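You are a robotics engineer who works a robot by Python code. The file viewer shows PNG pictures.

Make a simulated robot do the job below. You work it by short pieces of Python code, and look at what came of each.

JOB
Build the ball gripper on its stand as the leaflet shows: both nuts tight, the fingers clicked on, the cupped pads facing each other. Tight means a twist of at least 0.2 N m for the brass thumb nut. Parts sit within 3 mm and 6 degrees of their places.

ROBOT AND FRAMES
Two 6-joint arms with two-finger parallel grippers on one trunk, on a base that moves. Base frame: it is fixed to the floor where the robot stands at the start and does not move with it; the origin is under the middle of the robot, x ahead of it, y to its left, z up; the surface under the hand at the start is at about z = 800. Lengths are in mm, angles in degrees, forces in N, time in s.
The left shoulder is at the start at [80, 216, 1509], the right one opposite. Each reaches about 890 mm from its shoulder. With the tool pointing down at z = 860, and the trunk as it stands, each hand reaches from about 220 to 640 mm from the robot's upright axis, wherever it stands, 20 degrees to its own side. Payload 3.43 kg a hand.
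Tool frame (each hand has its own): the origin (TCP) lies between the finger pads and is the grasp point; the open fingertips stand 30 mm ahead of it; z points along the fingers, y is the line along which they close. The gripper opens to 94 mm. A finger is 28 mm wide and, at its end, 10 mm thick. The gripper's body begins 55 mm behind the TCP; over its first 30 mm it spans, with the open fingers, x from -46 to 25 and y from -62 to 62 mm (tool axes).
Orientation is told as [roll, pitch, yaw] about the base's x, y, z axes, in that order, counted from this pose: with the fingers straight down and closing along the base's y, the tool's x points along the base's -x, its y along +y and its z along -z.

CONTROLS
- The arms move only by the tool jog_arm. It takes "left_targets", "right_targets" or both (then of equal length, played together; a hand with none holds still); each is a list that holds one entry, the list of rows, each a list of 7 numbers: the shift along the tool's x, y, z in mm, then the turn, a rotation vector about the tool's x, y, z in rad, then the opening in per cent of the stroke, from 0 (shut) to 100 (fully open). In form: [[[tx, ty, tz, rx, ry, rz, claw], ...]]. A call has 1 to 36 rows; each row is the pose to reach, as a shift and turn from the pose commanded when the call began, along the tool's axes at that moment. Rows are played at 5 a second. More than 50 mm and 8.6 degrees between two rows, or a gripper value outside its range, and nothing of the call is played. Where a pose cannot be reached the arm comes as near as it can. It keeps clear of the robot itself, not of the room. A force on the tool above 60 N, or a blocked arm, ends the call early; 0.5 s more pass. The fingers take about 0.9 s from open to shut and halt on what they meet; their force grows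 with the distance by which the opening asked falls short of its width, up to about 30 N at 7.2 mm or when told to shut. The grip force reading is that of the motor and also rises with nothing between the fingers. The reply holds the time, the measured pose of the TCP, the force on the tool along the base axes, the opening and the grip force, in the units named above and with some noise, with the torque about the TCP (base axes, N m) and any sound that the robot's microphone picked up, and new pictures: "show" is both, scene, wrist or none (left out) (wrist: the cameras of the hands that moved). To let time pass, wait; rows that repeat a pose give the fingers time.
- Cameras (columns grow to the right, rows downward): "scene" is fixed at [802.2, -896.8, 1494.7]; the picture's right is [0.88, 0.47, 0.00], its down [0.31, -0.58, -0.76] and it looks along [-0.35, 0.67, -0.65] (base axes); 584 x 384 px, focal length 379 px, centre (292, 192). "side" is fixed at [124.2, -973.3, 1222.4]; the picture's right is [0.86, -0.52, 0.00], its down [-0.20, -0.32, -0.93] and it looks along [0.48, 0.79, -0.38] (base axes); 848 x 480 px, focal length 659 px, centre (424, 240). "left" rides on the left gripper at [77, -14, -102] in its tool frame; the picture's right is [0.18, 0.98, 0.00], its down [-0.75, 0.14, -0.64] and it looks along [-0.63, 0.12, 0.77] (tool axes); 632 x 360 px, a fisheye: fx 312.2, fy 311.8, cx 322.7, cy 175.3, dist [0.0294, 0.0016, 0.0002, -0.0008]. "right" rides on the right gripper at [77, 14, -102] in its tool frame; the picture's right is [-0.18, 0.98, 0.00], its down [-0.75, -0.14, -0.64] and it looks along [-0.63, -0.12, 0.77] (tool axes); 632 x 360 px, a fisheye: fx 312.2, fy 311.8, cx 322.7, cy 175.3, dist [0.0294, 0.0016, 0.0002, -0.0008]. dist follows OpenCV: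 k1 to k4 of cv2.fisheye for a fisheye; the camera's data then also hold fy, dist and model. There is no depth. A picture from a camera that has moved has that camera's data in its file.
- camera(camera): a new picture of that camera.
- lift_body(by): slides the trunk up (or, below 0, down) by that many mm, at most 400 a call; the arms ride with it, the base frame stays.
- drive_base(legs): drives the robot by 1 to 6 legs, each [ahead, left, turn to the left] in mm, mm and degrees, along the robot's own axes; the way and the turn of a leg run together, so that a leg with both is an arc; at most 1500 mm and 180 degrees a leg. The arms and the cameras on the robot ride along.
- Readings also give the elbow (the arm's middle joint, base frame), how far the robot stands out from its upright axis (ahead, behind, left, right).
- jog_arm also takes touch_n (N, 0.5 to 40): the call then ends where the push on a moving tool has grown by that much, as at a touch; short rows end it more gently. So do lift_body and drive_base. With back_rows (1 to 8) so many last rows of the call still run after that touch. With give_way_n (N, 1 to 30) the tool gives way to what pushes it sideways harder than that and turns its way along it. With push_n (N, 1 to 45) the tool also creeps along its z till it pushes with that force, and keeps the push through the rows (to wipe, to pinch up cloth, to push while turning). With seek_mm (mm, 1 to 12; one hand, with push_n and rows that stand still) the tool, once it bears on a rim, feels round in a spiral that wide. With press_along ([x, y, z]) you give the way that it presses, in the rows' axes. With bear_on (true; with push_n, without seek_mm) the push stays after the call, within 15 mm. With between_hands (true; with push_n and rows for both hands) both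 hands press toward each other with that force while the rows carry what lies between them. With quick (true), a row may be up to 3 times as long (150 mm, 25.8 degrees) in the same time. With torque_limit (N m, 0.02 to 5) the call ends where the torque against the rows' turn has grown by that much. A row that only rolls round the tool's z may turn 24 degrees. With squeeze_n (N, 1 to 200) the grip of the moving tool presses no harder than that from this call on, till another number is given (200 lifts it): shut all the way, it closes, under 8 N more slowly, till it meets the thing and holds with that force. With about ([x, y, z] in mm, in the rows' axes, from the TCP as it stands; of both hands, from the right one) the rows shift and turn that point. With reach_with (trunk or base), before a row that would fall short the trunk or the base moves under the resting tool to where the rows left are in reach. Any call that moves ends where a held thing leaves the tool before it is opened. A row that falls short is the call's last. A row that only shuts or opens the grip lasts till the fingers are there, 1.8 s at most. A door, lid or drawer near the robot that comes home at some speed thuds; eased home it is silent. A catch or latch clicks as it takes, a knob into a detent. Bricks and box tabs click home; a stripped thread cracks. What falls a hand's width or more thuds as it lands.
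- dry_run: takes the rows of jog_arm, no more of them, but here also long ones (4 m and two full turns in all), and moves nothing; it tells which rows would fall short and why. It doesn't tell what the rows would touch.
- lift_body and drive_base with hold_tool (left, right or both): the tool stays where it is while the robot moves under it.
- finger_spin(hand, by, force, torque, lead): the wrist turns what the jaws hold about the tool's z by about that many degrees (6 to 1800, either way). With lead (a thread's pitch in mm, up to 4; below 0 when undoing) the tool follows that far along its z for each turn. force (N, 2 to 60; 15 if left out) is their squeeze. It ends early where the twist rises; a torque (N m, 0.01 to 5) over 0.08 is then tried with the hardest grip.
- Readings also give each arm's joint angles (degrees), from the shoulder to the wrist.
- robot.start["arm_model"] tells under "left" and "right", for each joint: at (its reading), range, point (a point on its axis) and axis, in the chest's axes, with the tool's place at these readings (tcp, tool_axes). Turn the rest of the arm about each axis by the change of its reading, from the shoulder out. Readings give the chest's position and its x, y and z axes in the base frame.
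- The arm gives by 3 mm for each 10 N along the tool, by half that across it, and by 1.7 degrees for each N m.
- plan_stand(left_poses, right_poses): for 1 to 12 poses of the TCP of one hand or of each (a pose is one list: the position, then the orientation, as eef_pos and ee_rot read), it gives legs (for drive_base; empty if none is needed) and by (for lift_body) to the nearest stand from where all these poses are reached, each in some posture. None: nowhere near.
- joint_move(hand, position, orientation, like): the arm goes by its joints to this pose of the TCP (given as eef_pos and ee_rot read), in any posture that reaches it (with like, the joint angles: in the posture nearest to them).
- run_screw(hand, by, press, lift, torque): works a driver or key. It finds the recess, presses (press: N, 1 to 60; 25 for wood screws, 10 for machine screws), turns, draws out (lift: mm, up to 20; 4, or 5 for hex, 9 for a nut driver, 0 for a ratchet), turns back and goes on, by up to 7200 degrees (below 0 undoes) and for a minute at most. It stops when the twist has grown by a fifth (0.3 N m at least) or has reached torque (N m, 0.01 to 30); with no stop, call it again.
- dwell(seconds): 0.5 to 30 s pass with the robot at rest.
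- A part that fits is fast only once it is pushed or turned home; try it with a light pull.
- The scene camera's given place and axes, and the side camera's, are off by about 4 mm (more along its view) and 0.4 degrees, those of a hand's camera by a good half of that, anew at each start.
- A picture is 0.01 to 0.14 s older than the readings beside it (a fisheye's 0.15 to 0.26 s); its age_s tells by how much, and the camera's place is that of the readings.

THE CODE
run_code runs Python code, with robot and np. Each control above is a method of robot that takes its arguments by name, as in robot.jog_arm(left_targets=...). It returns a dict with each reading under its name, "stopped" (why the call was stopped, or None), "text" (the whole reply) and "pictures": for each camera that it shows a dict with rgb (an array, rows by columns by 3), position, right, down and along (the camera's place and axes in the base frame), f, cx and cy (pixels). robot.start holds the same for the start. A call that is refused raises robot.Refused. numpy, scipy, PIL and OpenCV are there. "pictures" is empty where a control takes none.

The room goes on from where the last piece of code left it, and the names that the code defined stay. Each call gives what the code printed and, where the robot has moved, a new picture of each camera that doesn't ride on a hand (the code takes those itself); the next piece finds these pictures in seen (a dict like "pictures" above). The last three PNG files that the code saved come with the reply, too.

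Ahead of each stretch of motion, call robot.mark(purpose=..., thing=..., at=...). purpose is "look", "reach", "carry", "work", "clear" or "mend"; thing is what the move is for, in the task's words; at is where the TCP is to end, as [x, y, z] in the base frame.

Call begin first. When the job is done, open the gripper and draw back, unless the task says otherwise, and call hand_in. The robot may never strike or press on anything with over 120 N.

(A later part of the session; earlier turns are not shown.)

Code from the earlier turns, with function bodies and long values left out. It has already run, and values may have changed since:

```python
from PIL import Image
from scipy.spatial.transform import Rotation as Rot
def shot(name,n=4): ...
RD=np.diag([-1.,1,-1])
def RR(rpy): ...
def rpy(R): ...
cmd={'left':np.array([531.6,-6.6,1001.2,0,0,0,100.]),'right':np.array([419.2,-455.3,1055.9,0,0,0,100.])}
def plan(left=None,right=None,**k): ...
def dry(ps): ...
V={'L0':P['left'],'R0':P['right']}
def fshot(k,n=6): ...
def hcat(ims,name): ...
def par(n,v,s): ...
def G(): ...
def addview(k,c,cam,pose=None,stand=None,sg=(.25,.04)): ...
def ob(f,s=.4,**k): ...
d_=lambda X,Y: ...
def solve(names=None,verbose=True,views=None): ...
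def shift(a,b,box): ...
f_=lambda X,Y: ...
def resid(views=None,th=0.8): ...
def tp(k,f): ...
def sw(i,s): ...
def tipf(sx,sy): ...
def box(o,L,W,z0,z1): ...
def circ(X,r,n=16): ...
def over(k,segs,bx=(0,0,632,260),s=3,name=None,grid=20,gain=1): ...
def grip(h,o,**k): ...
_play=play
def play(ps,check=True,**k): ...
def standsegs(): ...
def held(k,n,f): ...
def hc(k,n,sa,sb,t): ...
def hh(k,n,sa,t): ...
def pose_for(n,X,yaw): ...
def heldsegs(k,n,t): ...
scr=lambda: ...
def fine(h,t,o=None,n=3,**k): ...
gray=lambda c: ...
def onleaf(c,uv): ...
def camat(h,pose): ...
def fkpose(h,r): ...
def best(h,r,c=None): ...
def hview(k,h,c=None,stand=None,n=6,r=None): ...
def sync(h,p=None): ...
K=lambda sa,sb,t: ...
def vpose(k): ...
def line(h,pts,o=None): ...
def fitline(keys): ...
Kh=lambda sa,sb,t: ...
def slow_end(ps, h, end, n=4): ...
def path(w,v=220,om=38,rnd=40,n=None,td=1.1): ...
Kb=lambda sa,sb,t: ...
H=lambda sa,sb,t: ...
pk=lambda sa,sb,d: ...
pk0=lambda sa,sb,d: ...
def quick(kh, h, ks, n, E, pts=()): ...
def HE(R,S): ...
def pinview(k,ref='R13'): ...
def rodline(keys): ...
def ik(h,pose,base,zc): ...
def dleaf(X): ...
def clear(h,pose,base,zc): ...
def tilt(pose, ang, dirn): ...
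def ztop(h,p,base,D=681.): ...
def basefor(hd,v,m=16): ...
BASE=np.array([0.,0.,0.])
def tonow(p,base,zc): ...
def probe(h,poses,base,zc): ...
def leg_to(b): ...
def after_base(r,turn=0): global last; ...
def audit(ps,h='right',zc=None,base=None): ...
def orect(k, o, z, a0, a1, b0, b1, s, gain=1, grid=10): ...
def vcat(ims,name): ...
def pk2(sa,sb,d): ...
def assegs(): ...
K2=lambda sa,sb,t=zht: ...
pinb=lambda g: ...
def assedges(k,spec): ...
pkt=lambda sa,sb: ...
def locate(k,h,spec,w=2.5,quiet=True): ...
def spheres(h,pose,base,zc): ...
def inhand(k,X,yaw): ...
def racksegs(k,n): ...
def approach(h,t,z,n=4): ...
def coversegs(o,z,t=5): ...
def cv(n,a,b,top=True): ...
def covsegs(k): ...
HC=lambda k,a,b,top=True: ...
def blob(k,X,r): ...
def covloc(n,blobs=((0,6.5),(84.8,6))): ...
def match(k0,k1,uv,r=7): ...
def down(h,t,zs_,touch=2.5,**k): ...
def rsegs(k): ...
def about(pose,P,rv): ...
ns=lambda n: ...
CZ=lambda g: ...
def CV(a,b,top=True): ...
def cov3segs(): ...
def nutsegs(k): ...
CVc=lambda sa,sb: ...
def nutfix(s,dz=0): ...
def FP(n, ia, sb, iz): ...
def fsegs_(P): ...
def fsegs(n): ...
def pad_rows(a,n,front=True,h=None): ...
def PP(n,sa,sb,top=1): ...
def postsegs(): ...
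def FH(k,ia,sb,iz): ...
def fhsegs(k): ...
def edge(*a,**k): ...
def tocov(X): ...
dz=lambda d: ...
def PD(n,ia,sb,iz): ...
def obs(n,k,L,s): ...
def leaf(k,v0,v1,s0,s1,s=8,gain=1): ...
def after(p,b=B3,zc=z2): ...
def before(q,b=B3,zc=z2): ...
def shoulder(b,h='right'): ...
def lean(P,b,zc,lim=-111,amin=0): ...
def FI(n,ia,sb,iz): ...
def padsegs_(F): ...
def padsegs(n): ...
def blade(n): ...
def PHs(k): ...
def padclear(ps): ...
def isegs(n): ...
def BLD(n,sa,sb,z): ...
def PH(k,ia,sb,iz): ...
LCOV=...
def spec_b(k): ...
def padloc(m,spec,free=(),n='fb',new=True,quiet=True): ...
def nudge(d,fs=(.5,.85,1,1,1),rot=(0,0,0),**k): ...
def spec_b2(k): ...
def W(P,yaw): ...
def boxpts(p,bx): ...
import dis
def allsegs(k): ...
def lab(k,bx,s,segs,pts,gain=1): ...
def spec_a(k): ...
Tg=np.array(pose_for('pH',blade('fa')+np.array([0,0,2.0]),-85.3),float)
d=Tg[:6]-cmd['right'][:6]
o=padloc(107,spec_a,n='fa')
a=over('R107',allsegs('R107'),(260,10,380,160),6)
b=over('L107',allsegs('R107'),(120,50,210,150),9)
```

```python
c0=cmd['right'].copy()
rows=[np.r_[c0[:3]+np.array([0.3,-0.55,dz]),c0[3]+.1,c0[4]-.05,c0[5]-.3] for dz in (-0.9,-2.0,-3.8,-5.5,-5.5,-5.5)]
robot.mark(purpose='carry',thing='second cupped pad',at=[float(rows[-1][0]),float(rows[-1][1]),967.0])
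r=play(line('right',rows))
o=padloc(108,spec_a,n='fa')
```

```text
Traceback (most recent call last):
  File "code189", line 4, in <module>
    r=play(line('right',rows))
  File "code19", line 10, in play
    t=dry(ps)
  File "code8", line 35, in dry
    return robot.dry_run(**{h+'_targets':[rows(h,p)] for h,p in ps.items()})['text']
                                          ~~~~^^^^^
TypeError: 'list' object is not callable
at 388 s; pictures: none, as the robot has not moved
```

```python
ent=rows
import gc
old=[f for f in gc.get_objects() if type(f).__name__=='function' and f.__name__=='rows']
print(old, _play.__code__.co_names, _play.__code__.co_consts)
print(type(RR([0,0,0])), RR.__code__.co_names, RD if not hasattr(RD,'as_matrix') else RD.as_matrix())
x=RR([0,0,0]); print(x.as_matrix() if hasattr(x,'as_matrix') else x)
x=RR([10,20,90]); print(x.as_matrix() if hasattr(x,'as_matrix') else x)
dis.dis(_play)
```

```text
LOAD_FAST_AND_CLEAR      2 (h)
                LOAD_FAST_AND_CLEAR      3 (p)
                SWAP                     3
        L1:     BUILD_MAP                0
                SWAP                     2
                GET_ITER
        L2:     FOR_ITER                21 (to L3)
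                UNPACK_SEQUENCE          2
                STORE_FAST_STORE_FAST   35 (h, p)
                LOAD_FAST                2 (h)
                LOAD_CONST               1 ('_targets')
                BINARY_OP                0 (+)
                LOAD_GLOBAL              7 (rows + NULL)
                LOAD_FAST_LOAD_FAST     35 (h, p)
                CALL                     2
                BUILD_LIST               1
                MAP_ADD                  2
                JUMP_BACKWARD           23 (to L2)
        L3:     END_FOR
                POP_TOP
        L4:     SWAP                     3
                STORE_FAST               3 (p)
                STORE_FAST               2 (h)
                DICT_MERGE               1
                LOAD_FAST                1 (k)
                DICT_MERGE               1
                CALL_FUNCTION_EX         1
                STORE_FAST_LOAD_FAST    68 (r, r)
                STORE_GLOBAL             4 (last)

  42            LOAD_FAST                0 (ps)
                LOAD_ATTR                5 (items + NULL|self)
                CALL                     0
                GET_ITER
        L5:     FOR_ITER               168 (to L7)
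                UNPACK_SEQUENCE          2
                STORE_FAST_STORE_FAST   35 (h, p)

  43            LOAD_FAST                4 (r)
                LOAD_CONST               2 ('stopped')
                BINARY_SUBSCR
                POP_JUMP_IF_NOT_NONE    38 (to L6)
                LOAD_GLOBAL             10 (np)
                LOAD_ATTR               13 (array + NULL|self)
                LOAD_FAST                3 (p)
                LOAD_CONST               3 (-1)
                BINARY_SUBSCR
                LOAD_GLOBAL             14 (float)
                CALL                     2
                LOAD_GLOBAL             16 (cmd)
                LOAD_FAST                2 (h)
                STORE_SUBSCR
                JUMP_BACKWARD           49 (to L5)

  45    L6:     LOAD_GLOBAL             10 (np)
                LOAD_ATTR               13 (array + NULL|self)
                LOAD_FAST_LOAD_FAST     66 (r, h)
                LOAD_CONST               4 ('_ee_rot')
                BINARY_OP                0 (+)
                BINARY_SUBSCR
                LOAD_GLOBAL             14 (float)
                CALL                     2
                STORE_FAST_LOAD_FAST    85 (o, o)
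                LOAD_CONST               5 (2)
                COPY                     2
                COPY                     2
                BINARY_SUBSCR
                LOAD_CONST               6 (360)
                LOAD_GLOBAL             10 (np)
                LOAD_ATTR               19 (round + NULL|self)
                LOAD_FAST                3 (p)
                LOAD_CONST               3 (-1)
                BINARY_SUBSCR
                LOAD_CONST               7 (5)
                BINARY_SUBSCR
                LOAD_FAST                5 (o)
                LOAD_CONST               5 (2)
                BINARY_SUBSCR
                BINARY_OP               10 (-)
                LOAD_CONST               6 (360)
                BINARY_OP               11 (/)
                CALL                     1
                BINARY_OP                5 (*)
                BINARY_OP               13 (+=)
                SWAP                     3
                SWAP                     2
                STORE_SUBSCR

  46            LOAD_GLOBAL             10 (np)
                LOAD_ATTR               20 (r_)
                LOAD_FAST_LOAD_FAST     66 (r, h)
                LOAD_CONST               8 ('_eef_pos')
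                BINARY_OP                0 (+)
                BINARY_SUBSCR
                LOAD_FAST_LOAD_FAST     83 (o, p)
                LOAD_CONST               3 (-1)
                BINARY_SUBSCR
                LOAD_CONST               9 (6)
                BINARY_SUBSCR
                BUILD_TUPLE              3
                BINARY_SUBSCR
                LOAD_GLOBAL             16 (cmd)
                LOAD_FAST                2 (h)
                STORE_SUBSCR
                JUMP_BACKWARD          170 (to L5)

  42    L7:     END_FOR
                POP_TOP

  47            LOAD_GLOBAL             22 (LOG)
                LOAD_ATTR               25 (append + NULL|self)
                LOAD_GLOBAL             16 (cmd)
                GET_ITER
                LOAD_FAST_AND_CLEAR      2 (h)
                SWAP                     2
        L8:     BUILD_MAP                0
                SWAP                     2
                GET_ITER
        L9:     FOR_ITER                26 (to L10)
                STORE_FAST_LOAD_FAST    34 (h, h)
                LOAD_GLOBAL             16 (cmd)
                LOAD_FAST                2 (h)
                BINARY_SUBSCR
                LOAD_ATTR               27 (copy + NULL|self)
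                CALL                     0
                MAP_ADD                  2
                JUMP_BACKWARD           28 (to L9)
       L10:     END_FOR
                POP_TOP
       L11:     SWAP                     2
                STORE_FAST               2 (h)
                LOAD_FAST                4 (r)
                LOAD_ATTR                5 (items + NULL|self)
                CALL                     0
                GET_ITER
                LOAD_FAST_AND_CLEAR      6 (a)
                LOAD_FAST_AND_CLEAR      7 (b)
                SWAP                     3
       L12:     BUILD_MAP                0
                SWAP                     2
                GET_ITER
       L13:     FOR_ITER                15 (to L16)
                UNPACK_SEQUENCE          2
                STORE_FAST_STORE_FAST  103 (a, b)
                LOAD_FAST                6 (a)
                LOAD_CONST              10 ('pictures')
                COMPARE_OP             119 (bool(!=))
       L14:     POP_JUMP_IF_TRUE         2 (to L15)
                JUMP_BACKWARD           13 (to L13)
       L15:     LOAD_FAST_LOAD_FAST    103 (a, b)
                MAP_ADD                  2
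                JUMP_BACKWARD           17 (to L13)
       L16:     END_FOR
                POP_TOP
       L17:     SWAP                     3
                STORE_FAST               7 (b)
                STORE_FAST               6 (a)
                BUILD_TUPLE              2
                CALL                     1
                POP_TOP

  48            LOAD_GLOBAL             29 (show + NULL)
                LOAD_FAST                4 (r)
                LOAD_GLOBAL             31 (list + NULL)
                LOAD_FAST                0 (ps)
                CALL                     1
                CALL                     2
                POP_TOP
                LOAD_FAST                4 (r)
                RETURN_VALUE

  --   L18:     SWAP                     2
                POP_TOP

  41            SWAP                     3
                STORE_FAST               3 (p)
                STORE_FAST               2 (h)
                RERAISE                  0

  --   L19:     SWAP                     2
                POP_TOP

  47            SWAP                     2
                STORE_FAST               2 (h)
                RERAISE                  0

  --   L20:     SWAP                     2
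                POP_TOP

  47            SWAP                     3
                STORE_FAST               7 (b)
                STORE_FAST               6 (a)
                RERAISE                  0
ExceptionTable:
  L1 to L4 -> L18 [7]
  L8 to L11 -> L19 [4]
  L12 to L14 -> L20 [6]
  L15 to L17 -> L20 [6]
at 388 s; pictures: none, as the robot has not moved
```

```python
print(old)
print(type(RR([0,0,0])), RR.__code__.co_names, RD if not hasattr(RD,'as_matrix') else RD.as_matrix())
for q in ([0,0,0],[10,20,90]):
    x=RR(q); print(np.round(x.as_matrix() if hasattr(x,'as_matrix') else x,3))
print(cmd)
# names that I may have overwritten in this context: are they used by helpers?
used={}
for nm,f in list(globals().items()):
    if type(f).__name__=='function':
        def names(co):
            s_=set(i.argval for i in dis.get_instructions(co) if i.opname=='LOAD_GLOBAL')
            for c_ in co.co_consts:
                if hasattr(c_,'co_names'): s_|=names(c_)
            return s_
        for n_ in names(f.__code__): used.setdefault(n_,[]).append(nm)
for n_ in 'rows A B W T Tg w bx a b c d g k s o q r x y pts wp zc mid c0 e f nm grp old ent'.split():
    if n_ in used: print(n_,used[n_])
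```

```text
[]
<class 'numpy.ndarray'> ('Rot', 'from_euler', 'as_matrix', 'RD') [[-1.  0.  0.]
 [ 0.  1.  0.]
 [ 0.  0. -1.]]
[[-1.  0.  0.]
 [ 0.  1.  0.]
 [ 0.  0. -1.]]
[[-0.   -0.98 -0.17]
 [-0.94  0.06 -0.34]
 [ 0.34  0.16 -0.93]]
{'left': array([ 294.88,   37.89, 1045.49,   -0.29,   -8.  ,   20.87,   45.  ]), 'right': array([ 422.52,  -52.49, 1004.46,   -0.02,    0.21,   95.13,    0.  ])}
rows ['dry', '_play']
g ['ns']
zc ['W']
at 388 s; pictures: none, as the robot has not moved
```

```python
def rows(h,p):
    c_=cmd[h]; R0=RR(c_[3:6]); out=[]
    for q_ in p:
        q_=np.array(q_,float)
        out.append([float(v) for v in np.r_[R0.T@(q_[:3]-c_[:3]),Rot.from_matrix(R0.T@RR(q_[3:6])).as_rotvec(),np.clip(q_[6],0,100)]])
    return out
print(used.get('ns'))
pe=line('right',ent)
print(np.round(rows('right',pe['right']),4))
print(dry(pe))
```

```text
None
[[ 0.57 -0.25  0.9  -0.   -0.    0.01  0.  ]
 [ 0.57 -0.25  2.   -0.   -0.    0.01  0.  ]
 [ 0.56 -0.25  3.8  -0.   -0.    0.01  0.  ]
 [ 0.55 -0.25  5.5  -0.   -0.    0.01  0.  ]
 [ 0.55 -0.25  5.5  -0.   -0.    0.01  0.  ]
 [ 0.55 -0.25  5.5  -0.   -0.    0.01  0.  ]]
every row is in reach
at 388 s; pictures: scene, side
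```

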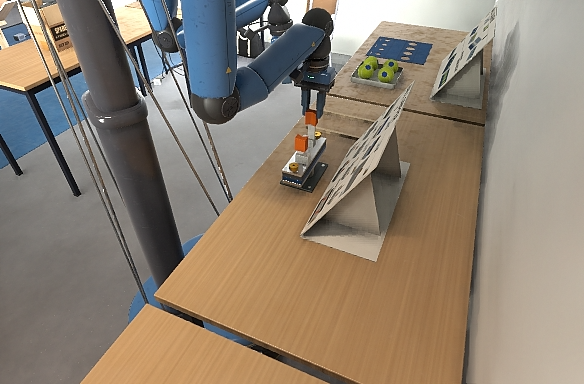

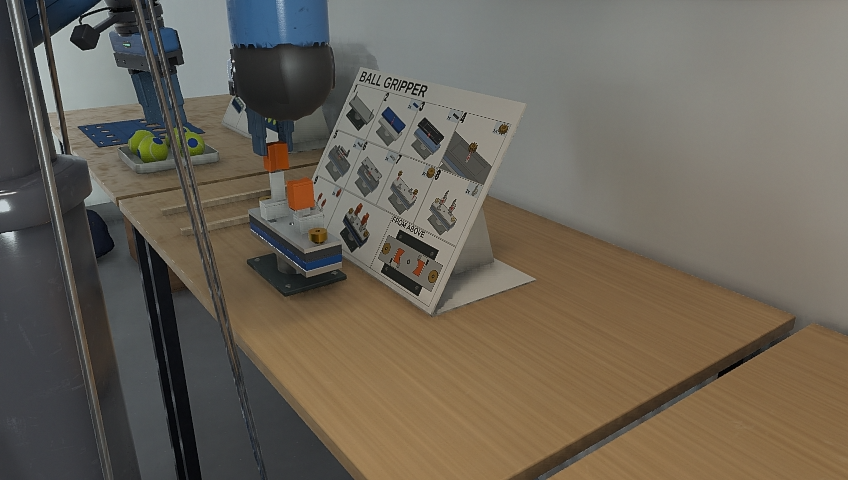

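```python
robot.mark(purpose='carry',thing='second cupped pad',at=[float(ent[-1][0]),float(ent[-1][1]),967.0])
r=play(pe)
o=padloc(108,spec_a,n='fa')
```

```text
t 389.6 stopped: None {'left_mean force': [-0.05, 0.45, 0.16], 'right_mean force': [0.76, -0.09, 1.67], "right joints allow a turn about the tool's z of": [190.0, -150.0]}
  right [423.0, -53.0, 1000.7] [0.0, 0.2, 94.7] F [0.5, 0.2, 1.5] T [-0.02, -0.01, 0.01] w 29.7 g 30.0
R108 [ 423.53  -52.7  1000.68    0.      0.22   94.67] cmd [422.82 -53.04 998.96   0.08   0.16  94.83   0.  ]
L108 [ 294.19   37.5  1045.53   -0.29   -8.02   20.91] cmd [ 294.88   37.89 1045.49   -0.29   -8.     20.87   45.  ]
vR108 [-1.02  0.2  -0.76 -0.01  0.01  0.  ] +- [0.13 0.15 0.3  0.05 0.05 0.05]
vL108 [-0.78 -0.62 -0.79  0.03  0.02 -0.02] +- [0.38 0.21 0.45 0.05 0.05 0.05]
{'L108': 0.35, 'R108': 0.3, 'Sd108': 0.42}
hand [422.67 -52.62 998.86   0.01   0.22  94.6 ] slot [422.97 -56.53 946.07] blade [423.21 -57.03 949.2 ] off [-0.25  0.5  -3.13]
at 390 s; pictures: scene, side
```

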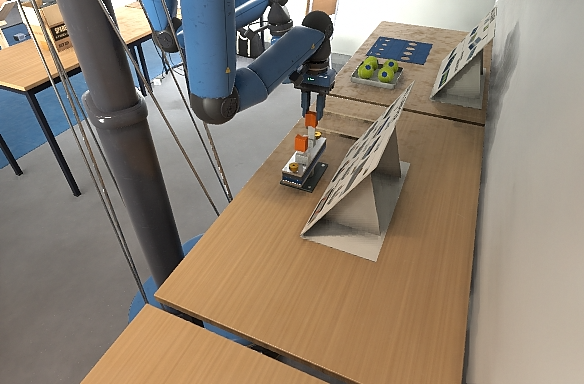

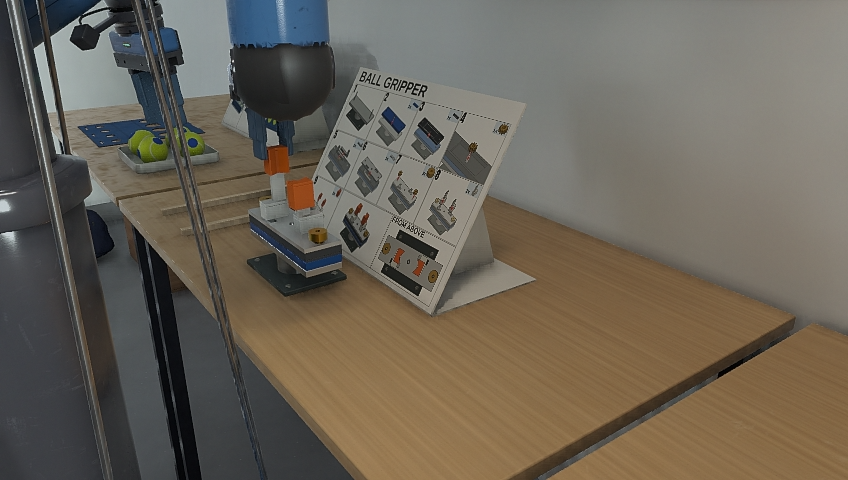

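```python
t=cmd['right'].copy(); t[0]+=0.25; t[1]-=0.3
robot.mark(purpose='work',thing='second cupped pad',at=[float(t[0]),float(t[1]),967.0])
pe=line('right',[np.r_[t[:2],z,t[3:6]] for z in (996,992,987.5,983,978.5,974.5,971.5,969.3,967.8,966.6,965.6,965.0,965.0,965.0)])
r=play(pe,touch_n=7)
print(r['text'][:600])
hview('R109','right',stand='B3'); hview('L109','left',stand='B3'); addview('Sd109',fshot('side'),'side')
hcat([over('Sd109',[],(235,135,330,235),8,gain=1.3),over('L109',[],(50,30,210,160),6)],'a119.png')
```

```text
t 392.6 stopped: None {'left_mean force': [-0.09, 0.29, 0.06], 'right_mean force': [-0.41, 0.02, 5.63], "right joints allow a turn about the tool's z of": [190.0, -150.0]}
  right [425.4, -52.7, 968.2] [0.2, 0.2, 94.7] F [-0.1, 0.4, 4.6] T [-0.01, 0.14, 0.0] w 29.7 g 29.7
clock: 392.6
left_eef_pos: [293.4, 37.5, 1045.3]
left_ee_rot: [-0.3, -8.0, 21.0]
left_wrist_force: [-0.2, 0.1, -0.2]
left_mean force: [-0.09, 0.29, 0.06]
left_ft_torque: [0.02, -0.02, 0.01]
left_width: 43.1
left_gripper_force: 0.0
left_joint angles: [-36.3, -2.8, 0.0, 120.4, 0.8, -109.6, -3.1]
left_elbow: [-5.8, -90.7, 1131.6]
right_eef_pos: [425.4, -52.7, 968.2]
right_ee_rot: [0.2, 0.2, 94.7]
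right_wrist_force: [-0.1, 0.4, 4.6]
right_mean force: [-0.41, 0.02, 5.63]
right_ft_torque: [-0.01, 0.14, 0.0]
right_width: 29.7
right_gripper_force: 29.7
right_joint angles: [-13.7, -13.0, 0.0, 116.2, 0.
R109 [424.49 -53.53 968.61   0.24   0.18  94.69] cmd [422.92 -52.92 965.     0.01   0.22  94.6    0.  ]
L109 [ 293.21   36.91 1046.1    -0.29   -8.04   20.91] cmd [ 294.88   37.89 1045.49   -0.29   -8.     20.87   45.  ]
at 393 s; pictures: scene, side, a119.png
```

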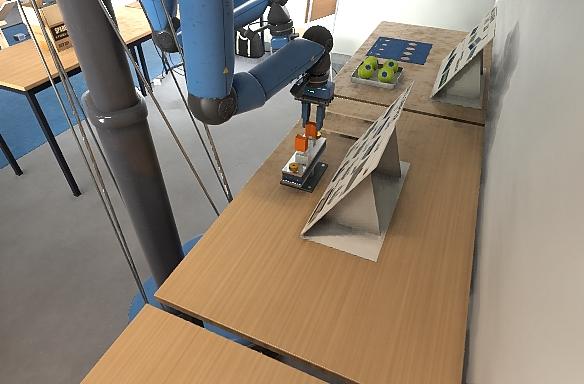

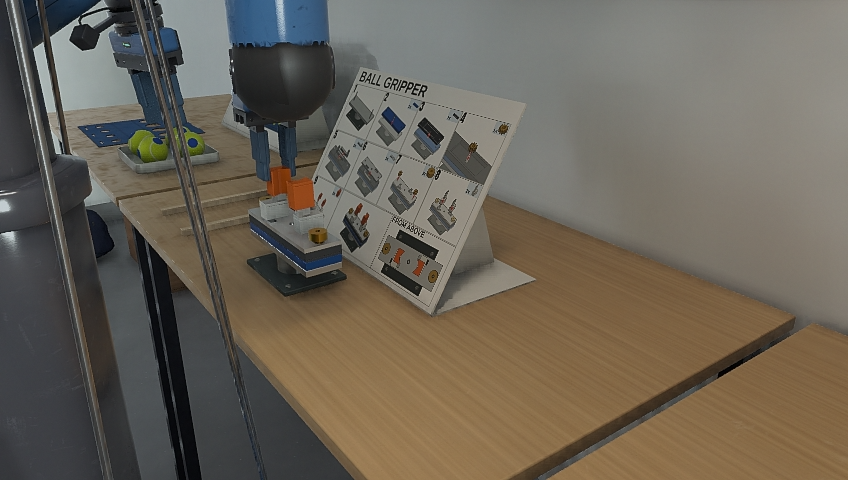

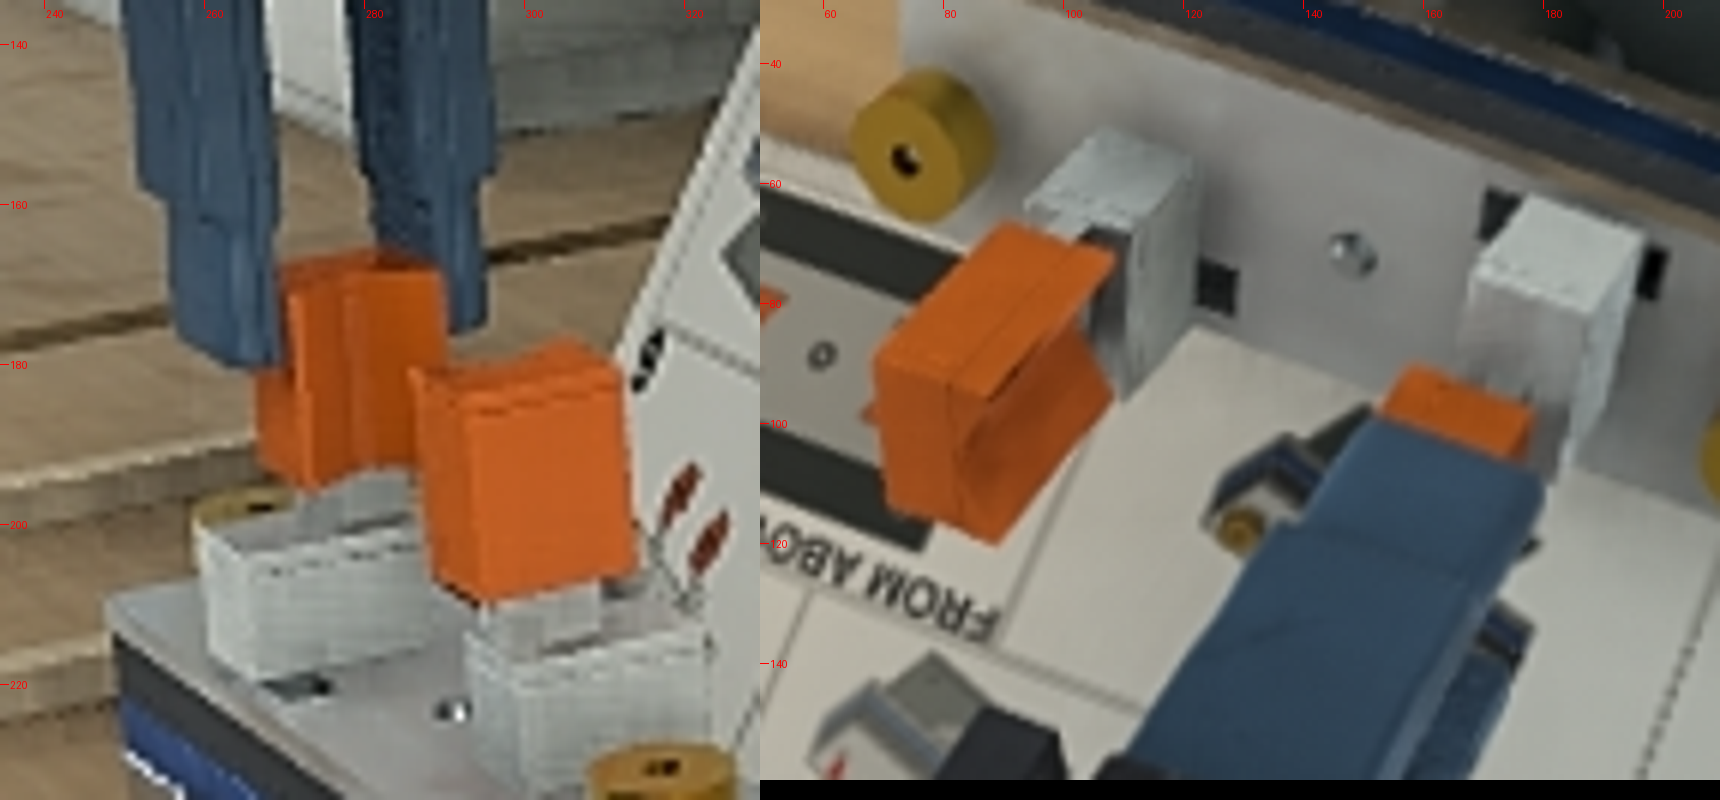

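```python
fa0=G()['fa'].copy(); fb0=G()['fb'].copy()
def spec_c(k):
    Pv=lambda ia,sb,t0,t1,m:(PH(k,ia,sb,0),PH(k,ia,sb,1),t0,t1,m)
    n='fa'
    R_=[(CVc(-1,-1),CVc(1,-1),.5,.62,7),(CVc(-1,1),CVc(1,1),.5,.62,5),(PH(k,0,-1,1),PH(k,0,1,1),.2,.85,7)]
    L_=list(LCOV)[:3]+[list(LCOV)[4]]+[(FI(n,1,1,0),FI(n,1,1,1),.15,.9,4),(FI(n,1,-1,0),FI(n,0,-1,0),.1,.6,5),(FI(n,1,1,1),FI(n,0,1,1),.05,.4,4),
        (FI('fb',0,1,0),FI('fb',1,1,0),.1,.8,5),(FI('fb',0,-1,0),FI('fb',0,-1,1),.15,.9,4),
        (PH(k,0,-1,0),PH(k,1,-1,0),.1,.9,6),Pv(1,-1,.06,.3,4)]
    S_=[Pv(0,-1,.05,.42,5),Pv(1,1,.5,.6,2),(PH(k,0,-1,0),PH(k,1,-1,0),.2,.8,3)]
    return R_,L_,S_
par('fa',fa0,[.2,1.5,.2]); par('fb',fb0,[.2,1.5,.2])
cm=cmd['right'].copy()
o=padloc(109,spec_c,free=('fa','fb'),n='fa',new=False)
print(np.round(tocov(blade('fa')),2),np.round(tocov(blade('fb')),2))
hcat([over('R109',allsegs('R109'),(230,0,400,160),5),over('L109',allsegs('R109'),(50,30,210,160),6)],'a120.png')
```

```text
vR109 [-0.21  1.36 -0.66  0.01  0.01 -0.01] +- [0.16 0.34 0.36 0.05 0.05 0.05]
vL109 [-0.34  0.27 -1.17  0.03  0.01 -0.  ] +- [0.37 0.28 0.46 0.05 0.05 0.05]
fa [424.06 -56.45 184.71] +- [0.2  0.29 0.2 ]
fb [ 429.3  -137.98    4.55] +- [0.19 0.39 0.2 ]
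{'L109': 0.31, 'R109': 0.35, 'Sd109': 0.43}
hand [424.44 -52.3  966.88   0.25   0.17  94.6 ] slot [424.52 -56.17 914.1 ] blade [423.17 -56.52 949.2 ] off [  1.36   0.35 -35.1 ]
[ 41.11   0.01 949.2 ] [-40.58  -0.62 949.2 ]
at 393 s; pictures: a120.png
```

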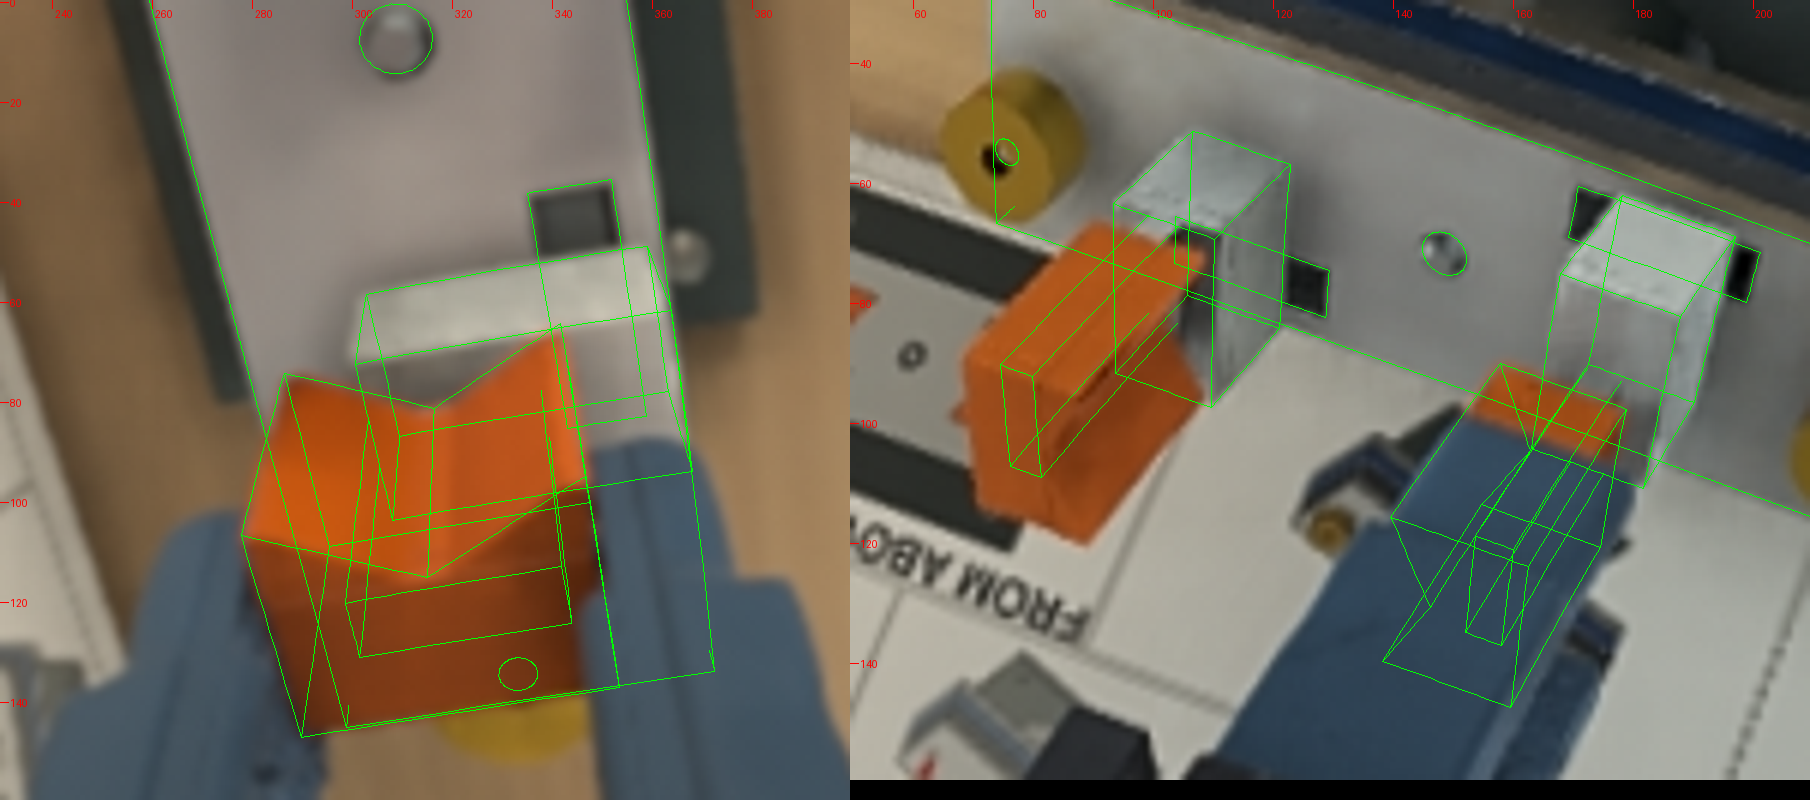

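```python
c=shot('side',12)
im=Image.fromarray(np.clip(c['rgb'].astype(float)*1.35,0,255).astype(np.uint8)).crop((300,60,540,320)).resize((1200,1300),Image.LANCZOS); im.save('a121.png')
im=Image.fromarray(V['L106']['rgb'].astype(np.uint8)).crop((0,40,260,230)).rotate(180).resize((1300,950),Image.LANCZOS); im.save('a122.png')
im=Image.fromarray(V['L101']['rgb'].astype(np.uint8)).crop((0,40,300,260)).rotate(180).resize((1350,990),Image.LANCZOS); im.save('a123.png')
```

```text
at 393 s; pictures: a121.png, a122.png, a123.png
```

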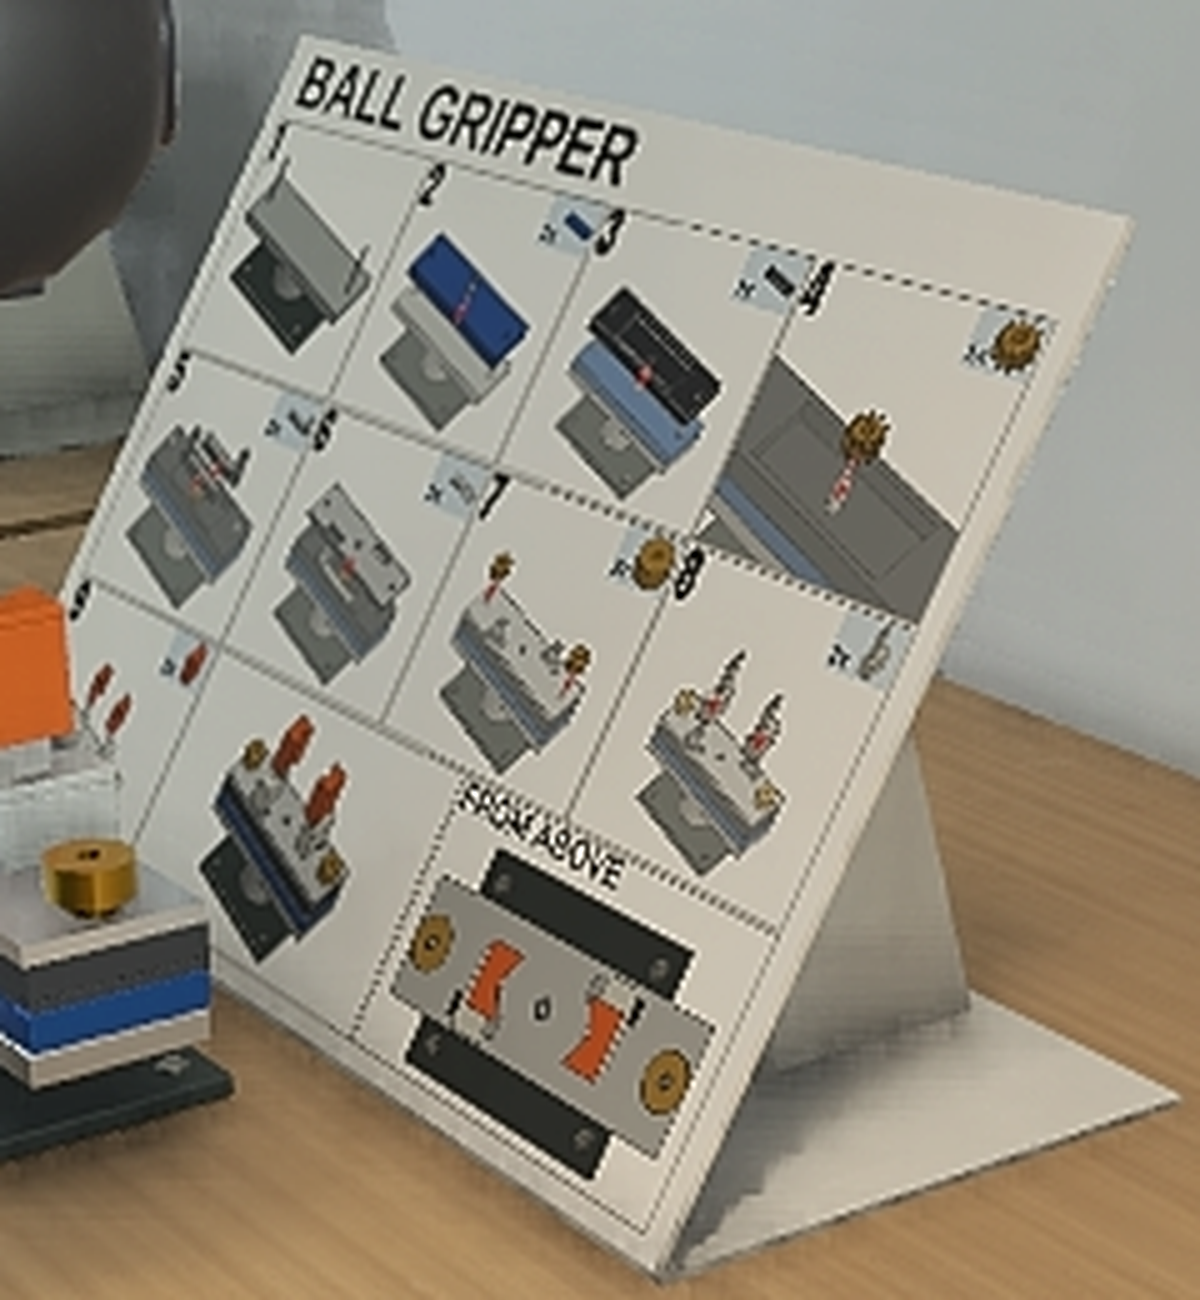

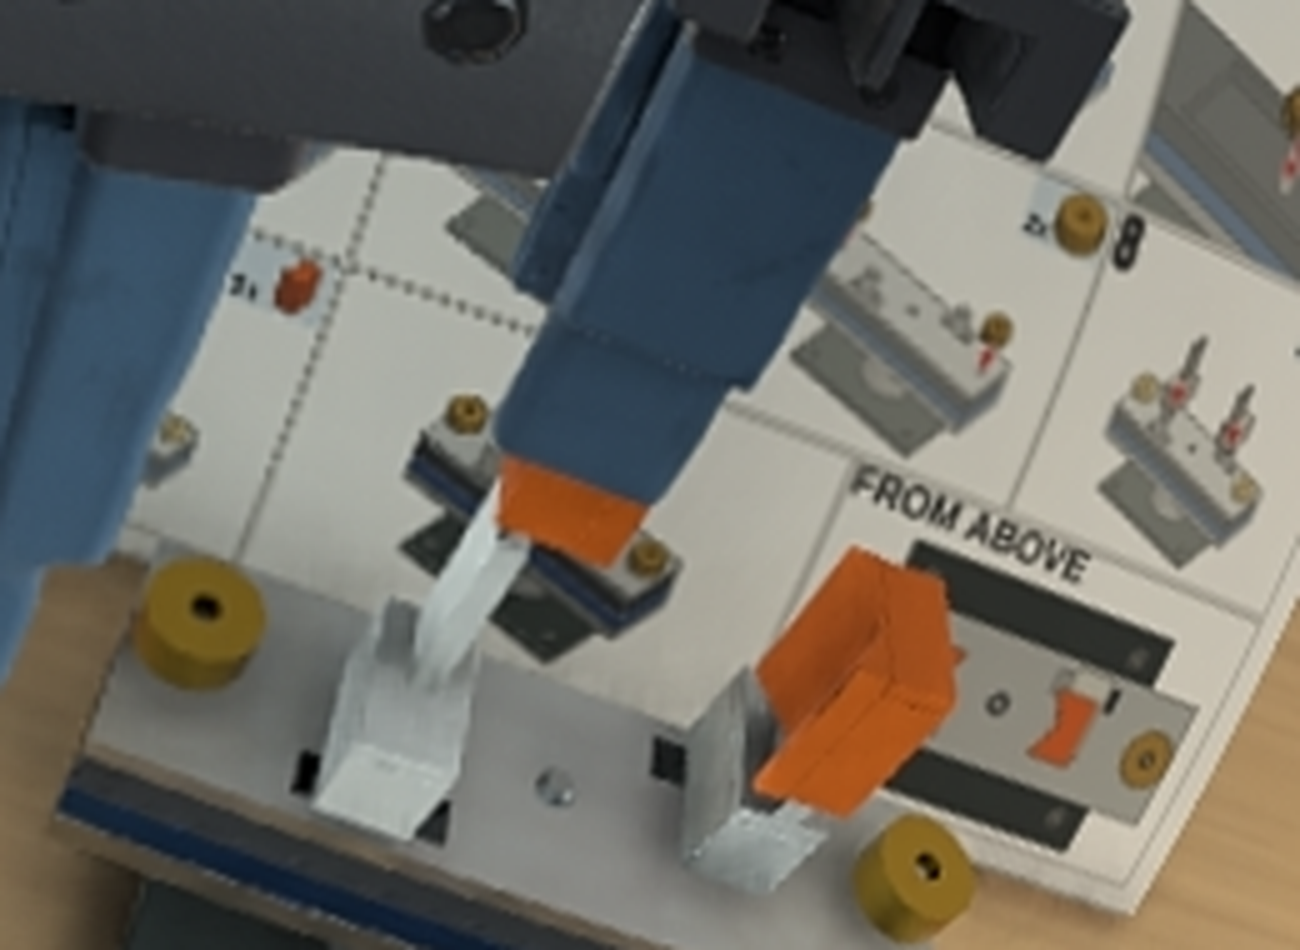

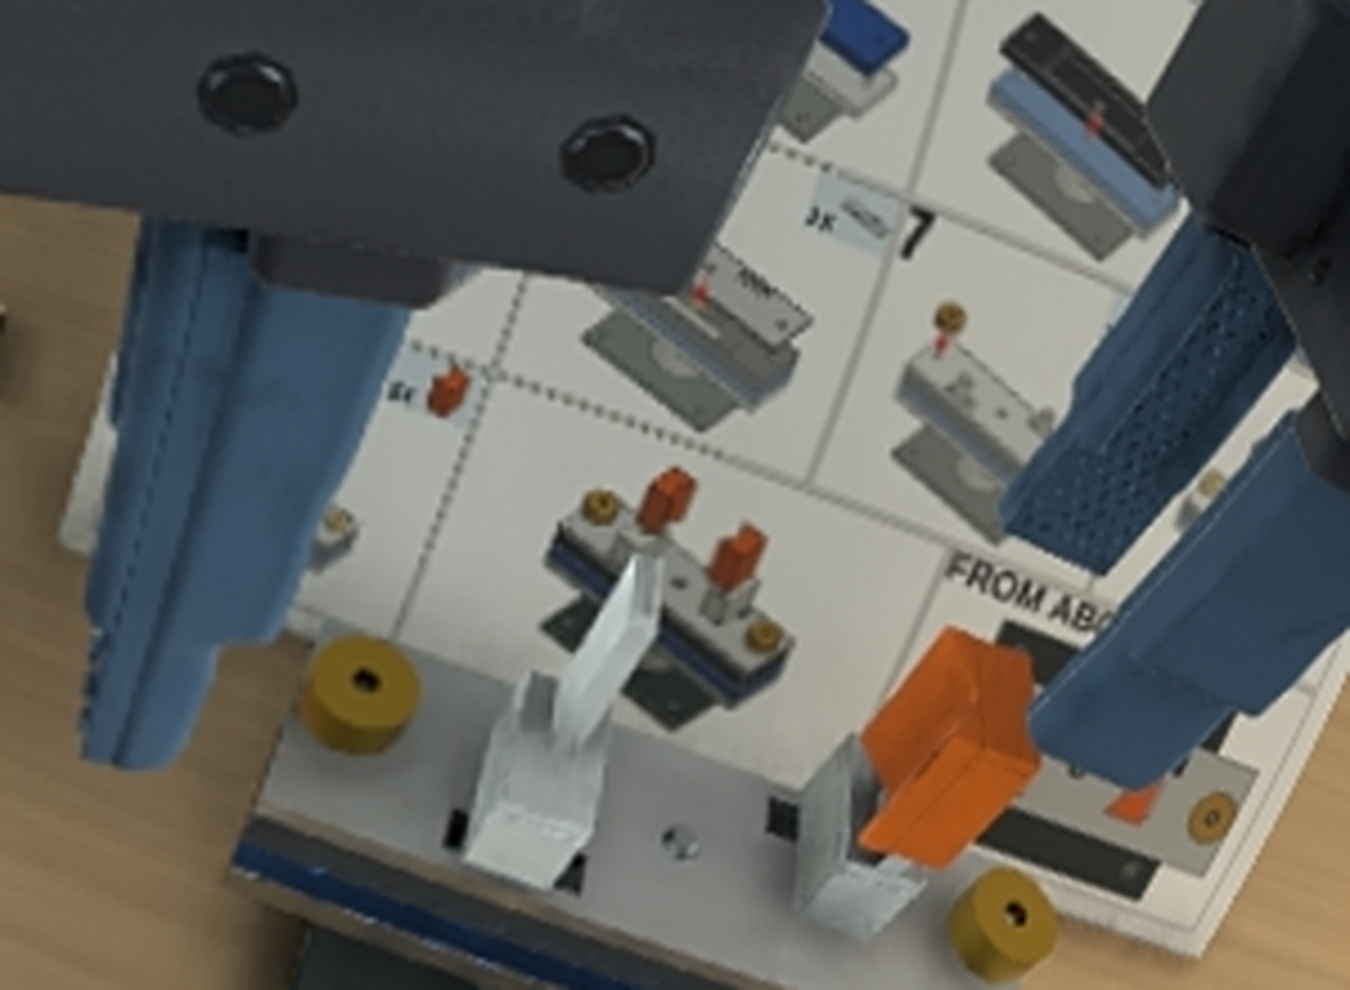

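```python
c0=cmd['right'].copy()
E_=lean(np.r_[450,-115,1075,0,0,88,47],BASE,1497.8); E_[6]=47
robot.mark(purpose='clear',thing='ball gripper',at=[float(v) for v in E_[:3]])
r=grip('right',47,check=False)
assert r['right_width']>40
ps=plan(right=[np.r_[c0[:2],992,c0[3:6],47],np.r_[c0[:2],1018,c0[3:6],47],E_])
ps['right']=list(ps['right'])
print(np.round(np.array(ps['right']),1)); audit(ps)
r=play(ps)
hview('R110','right',stand='B3'); hview('L110','left',stand='B3'); addview('Sd110',fshot('side'),'side')
hcat([over('Sd110',[],(235,150,360,300),6,gain=1.3),over('L110',[],(30,0,270,180),5)],'a124.png')
Image.fromarray(V['R110']['rgb'].astype(np.uint8)).resize((1264,720),Image.LANCZOS).save('a125.png')
```

```text
t 393.8 stopped: None {'left_mean force': [0.08, 0.06, 0.08], 'right_mean force': [-0.46, -0.44, 0.45], "right joints allow a turn about the tool's z of": [190.0, -150.0]}
  right [425.6, -52.5, 967.9] [0.5, 0.2, 94.8] F [-0.4, -0.6, -0.5] T [-0.01, 0.05, -0.04] w 44.7 g 0.1
[[ 424.4  -52.3  970.6    0.2    0.2   94.6   47. ]
 [ 424.4  -52.3  991.6    0.2    0.2   94.6   47. ]
 [ 428.4  -62.1 1024.6   -0.4   -1.3   93.6   47. ]
 [ 438.1  -85.9 1048.5   -2.1   -4.8   91.2   47. ]
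 [ 445.3 -103.6 1064.6   -3.3   -7.4   89.5   47. ]
 [ 448.9 -112.4 1072.6   -3.9   -8.7   88.6   47. ]
 [ 449.9 -114.8 1074.8   -4.1   -9.1   88.3   47. ]
 [ 450.  -115.  1075.    -4.1   -9.1   88.3   47. ]]
8 [(107, 468, 116, -103), (118, 468, 119, -107), (131, 470, 126, -112), (136, 477, 134, -111), (139, 482, 139, -110), (140, 484, 142, -110), (141, 484, 143, -110), (141, 484, 143, -110)]
every row is in reach
t 395.7 stopped: None {"right joints allow a turn about the tool's z of": [190.0, -140.0]}
  right [450.1, -115.7, 1075.0] [-4.2, -8.8, 88.6] F [-0.5, -0.5, -0.4] T [-0.04, 0.0, 0.0] w 44.7 g 0.1
R110 [ 448.67 -116.21 1075.47   -4.16   -8.81   88.54] cmd [ 450.   -115.   1075.     -4.1    -9.13   88.33   47.  ]
L110 [ 293.74   37.43 1045.56   -0.26   -8.02   20.9 ] cmd [ 294.88   37.89 1045.49   -0.29   -8.     20.87   45.  ]
at 396 s; pictures: scene, side, a124.png, a125.png
```

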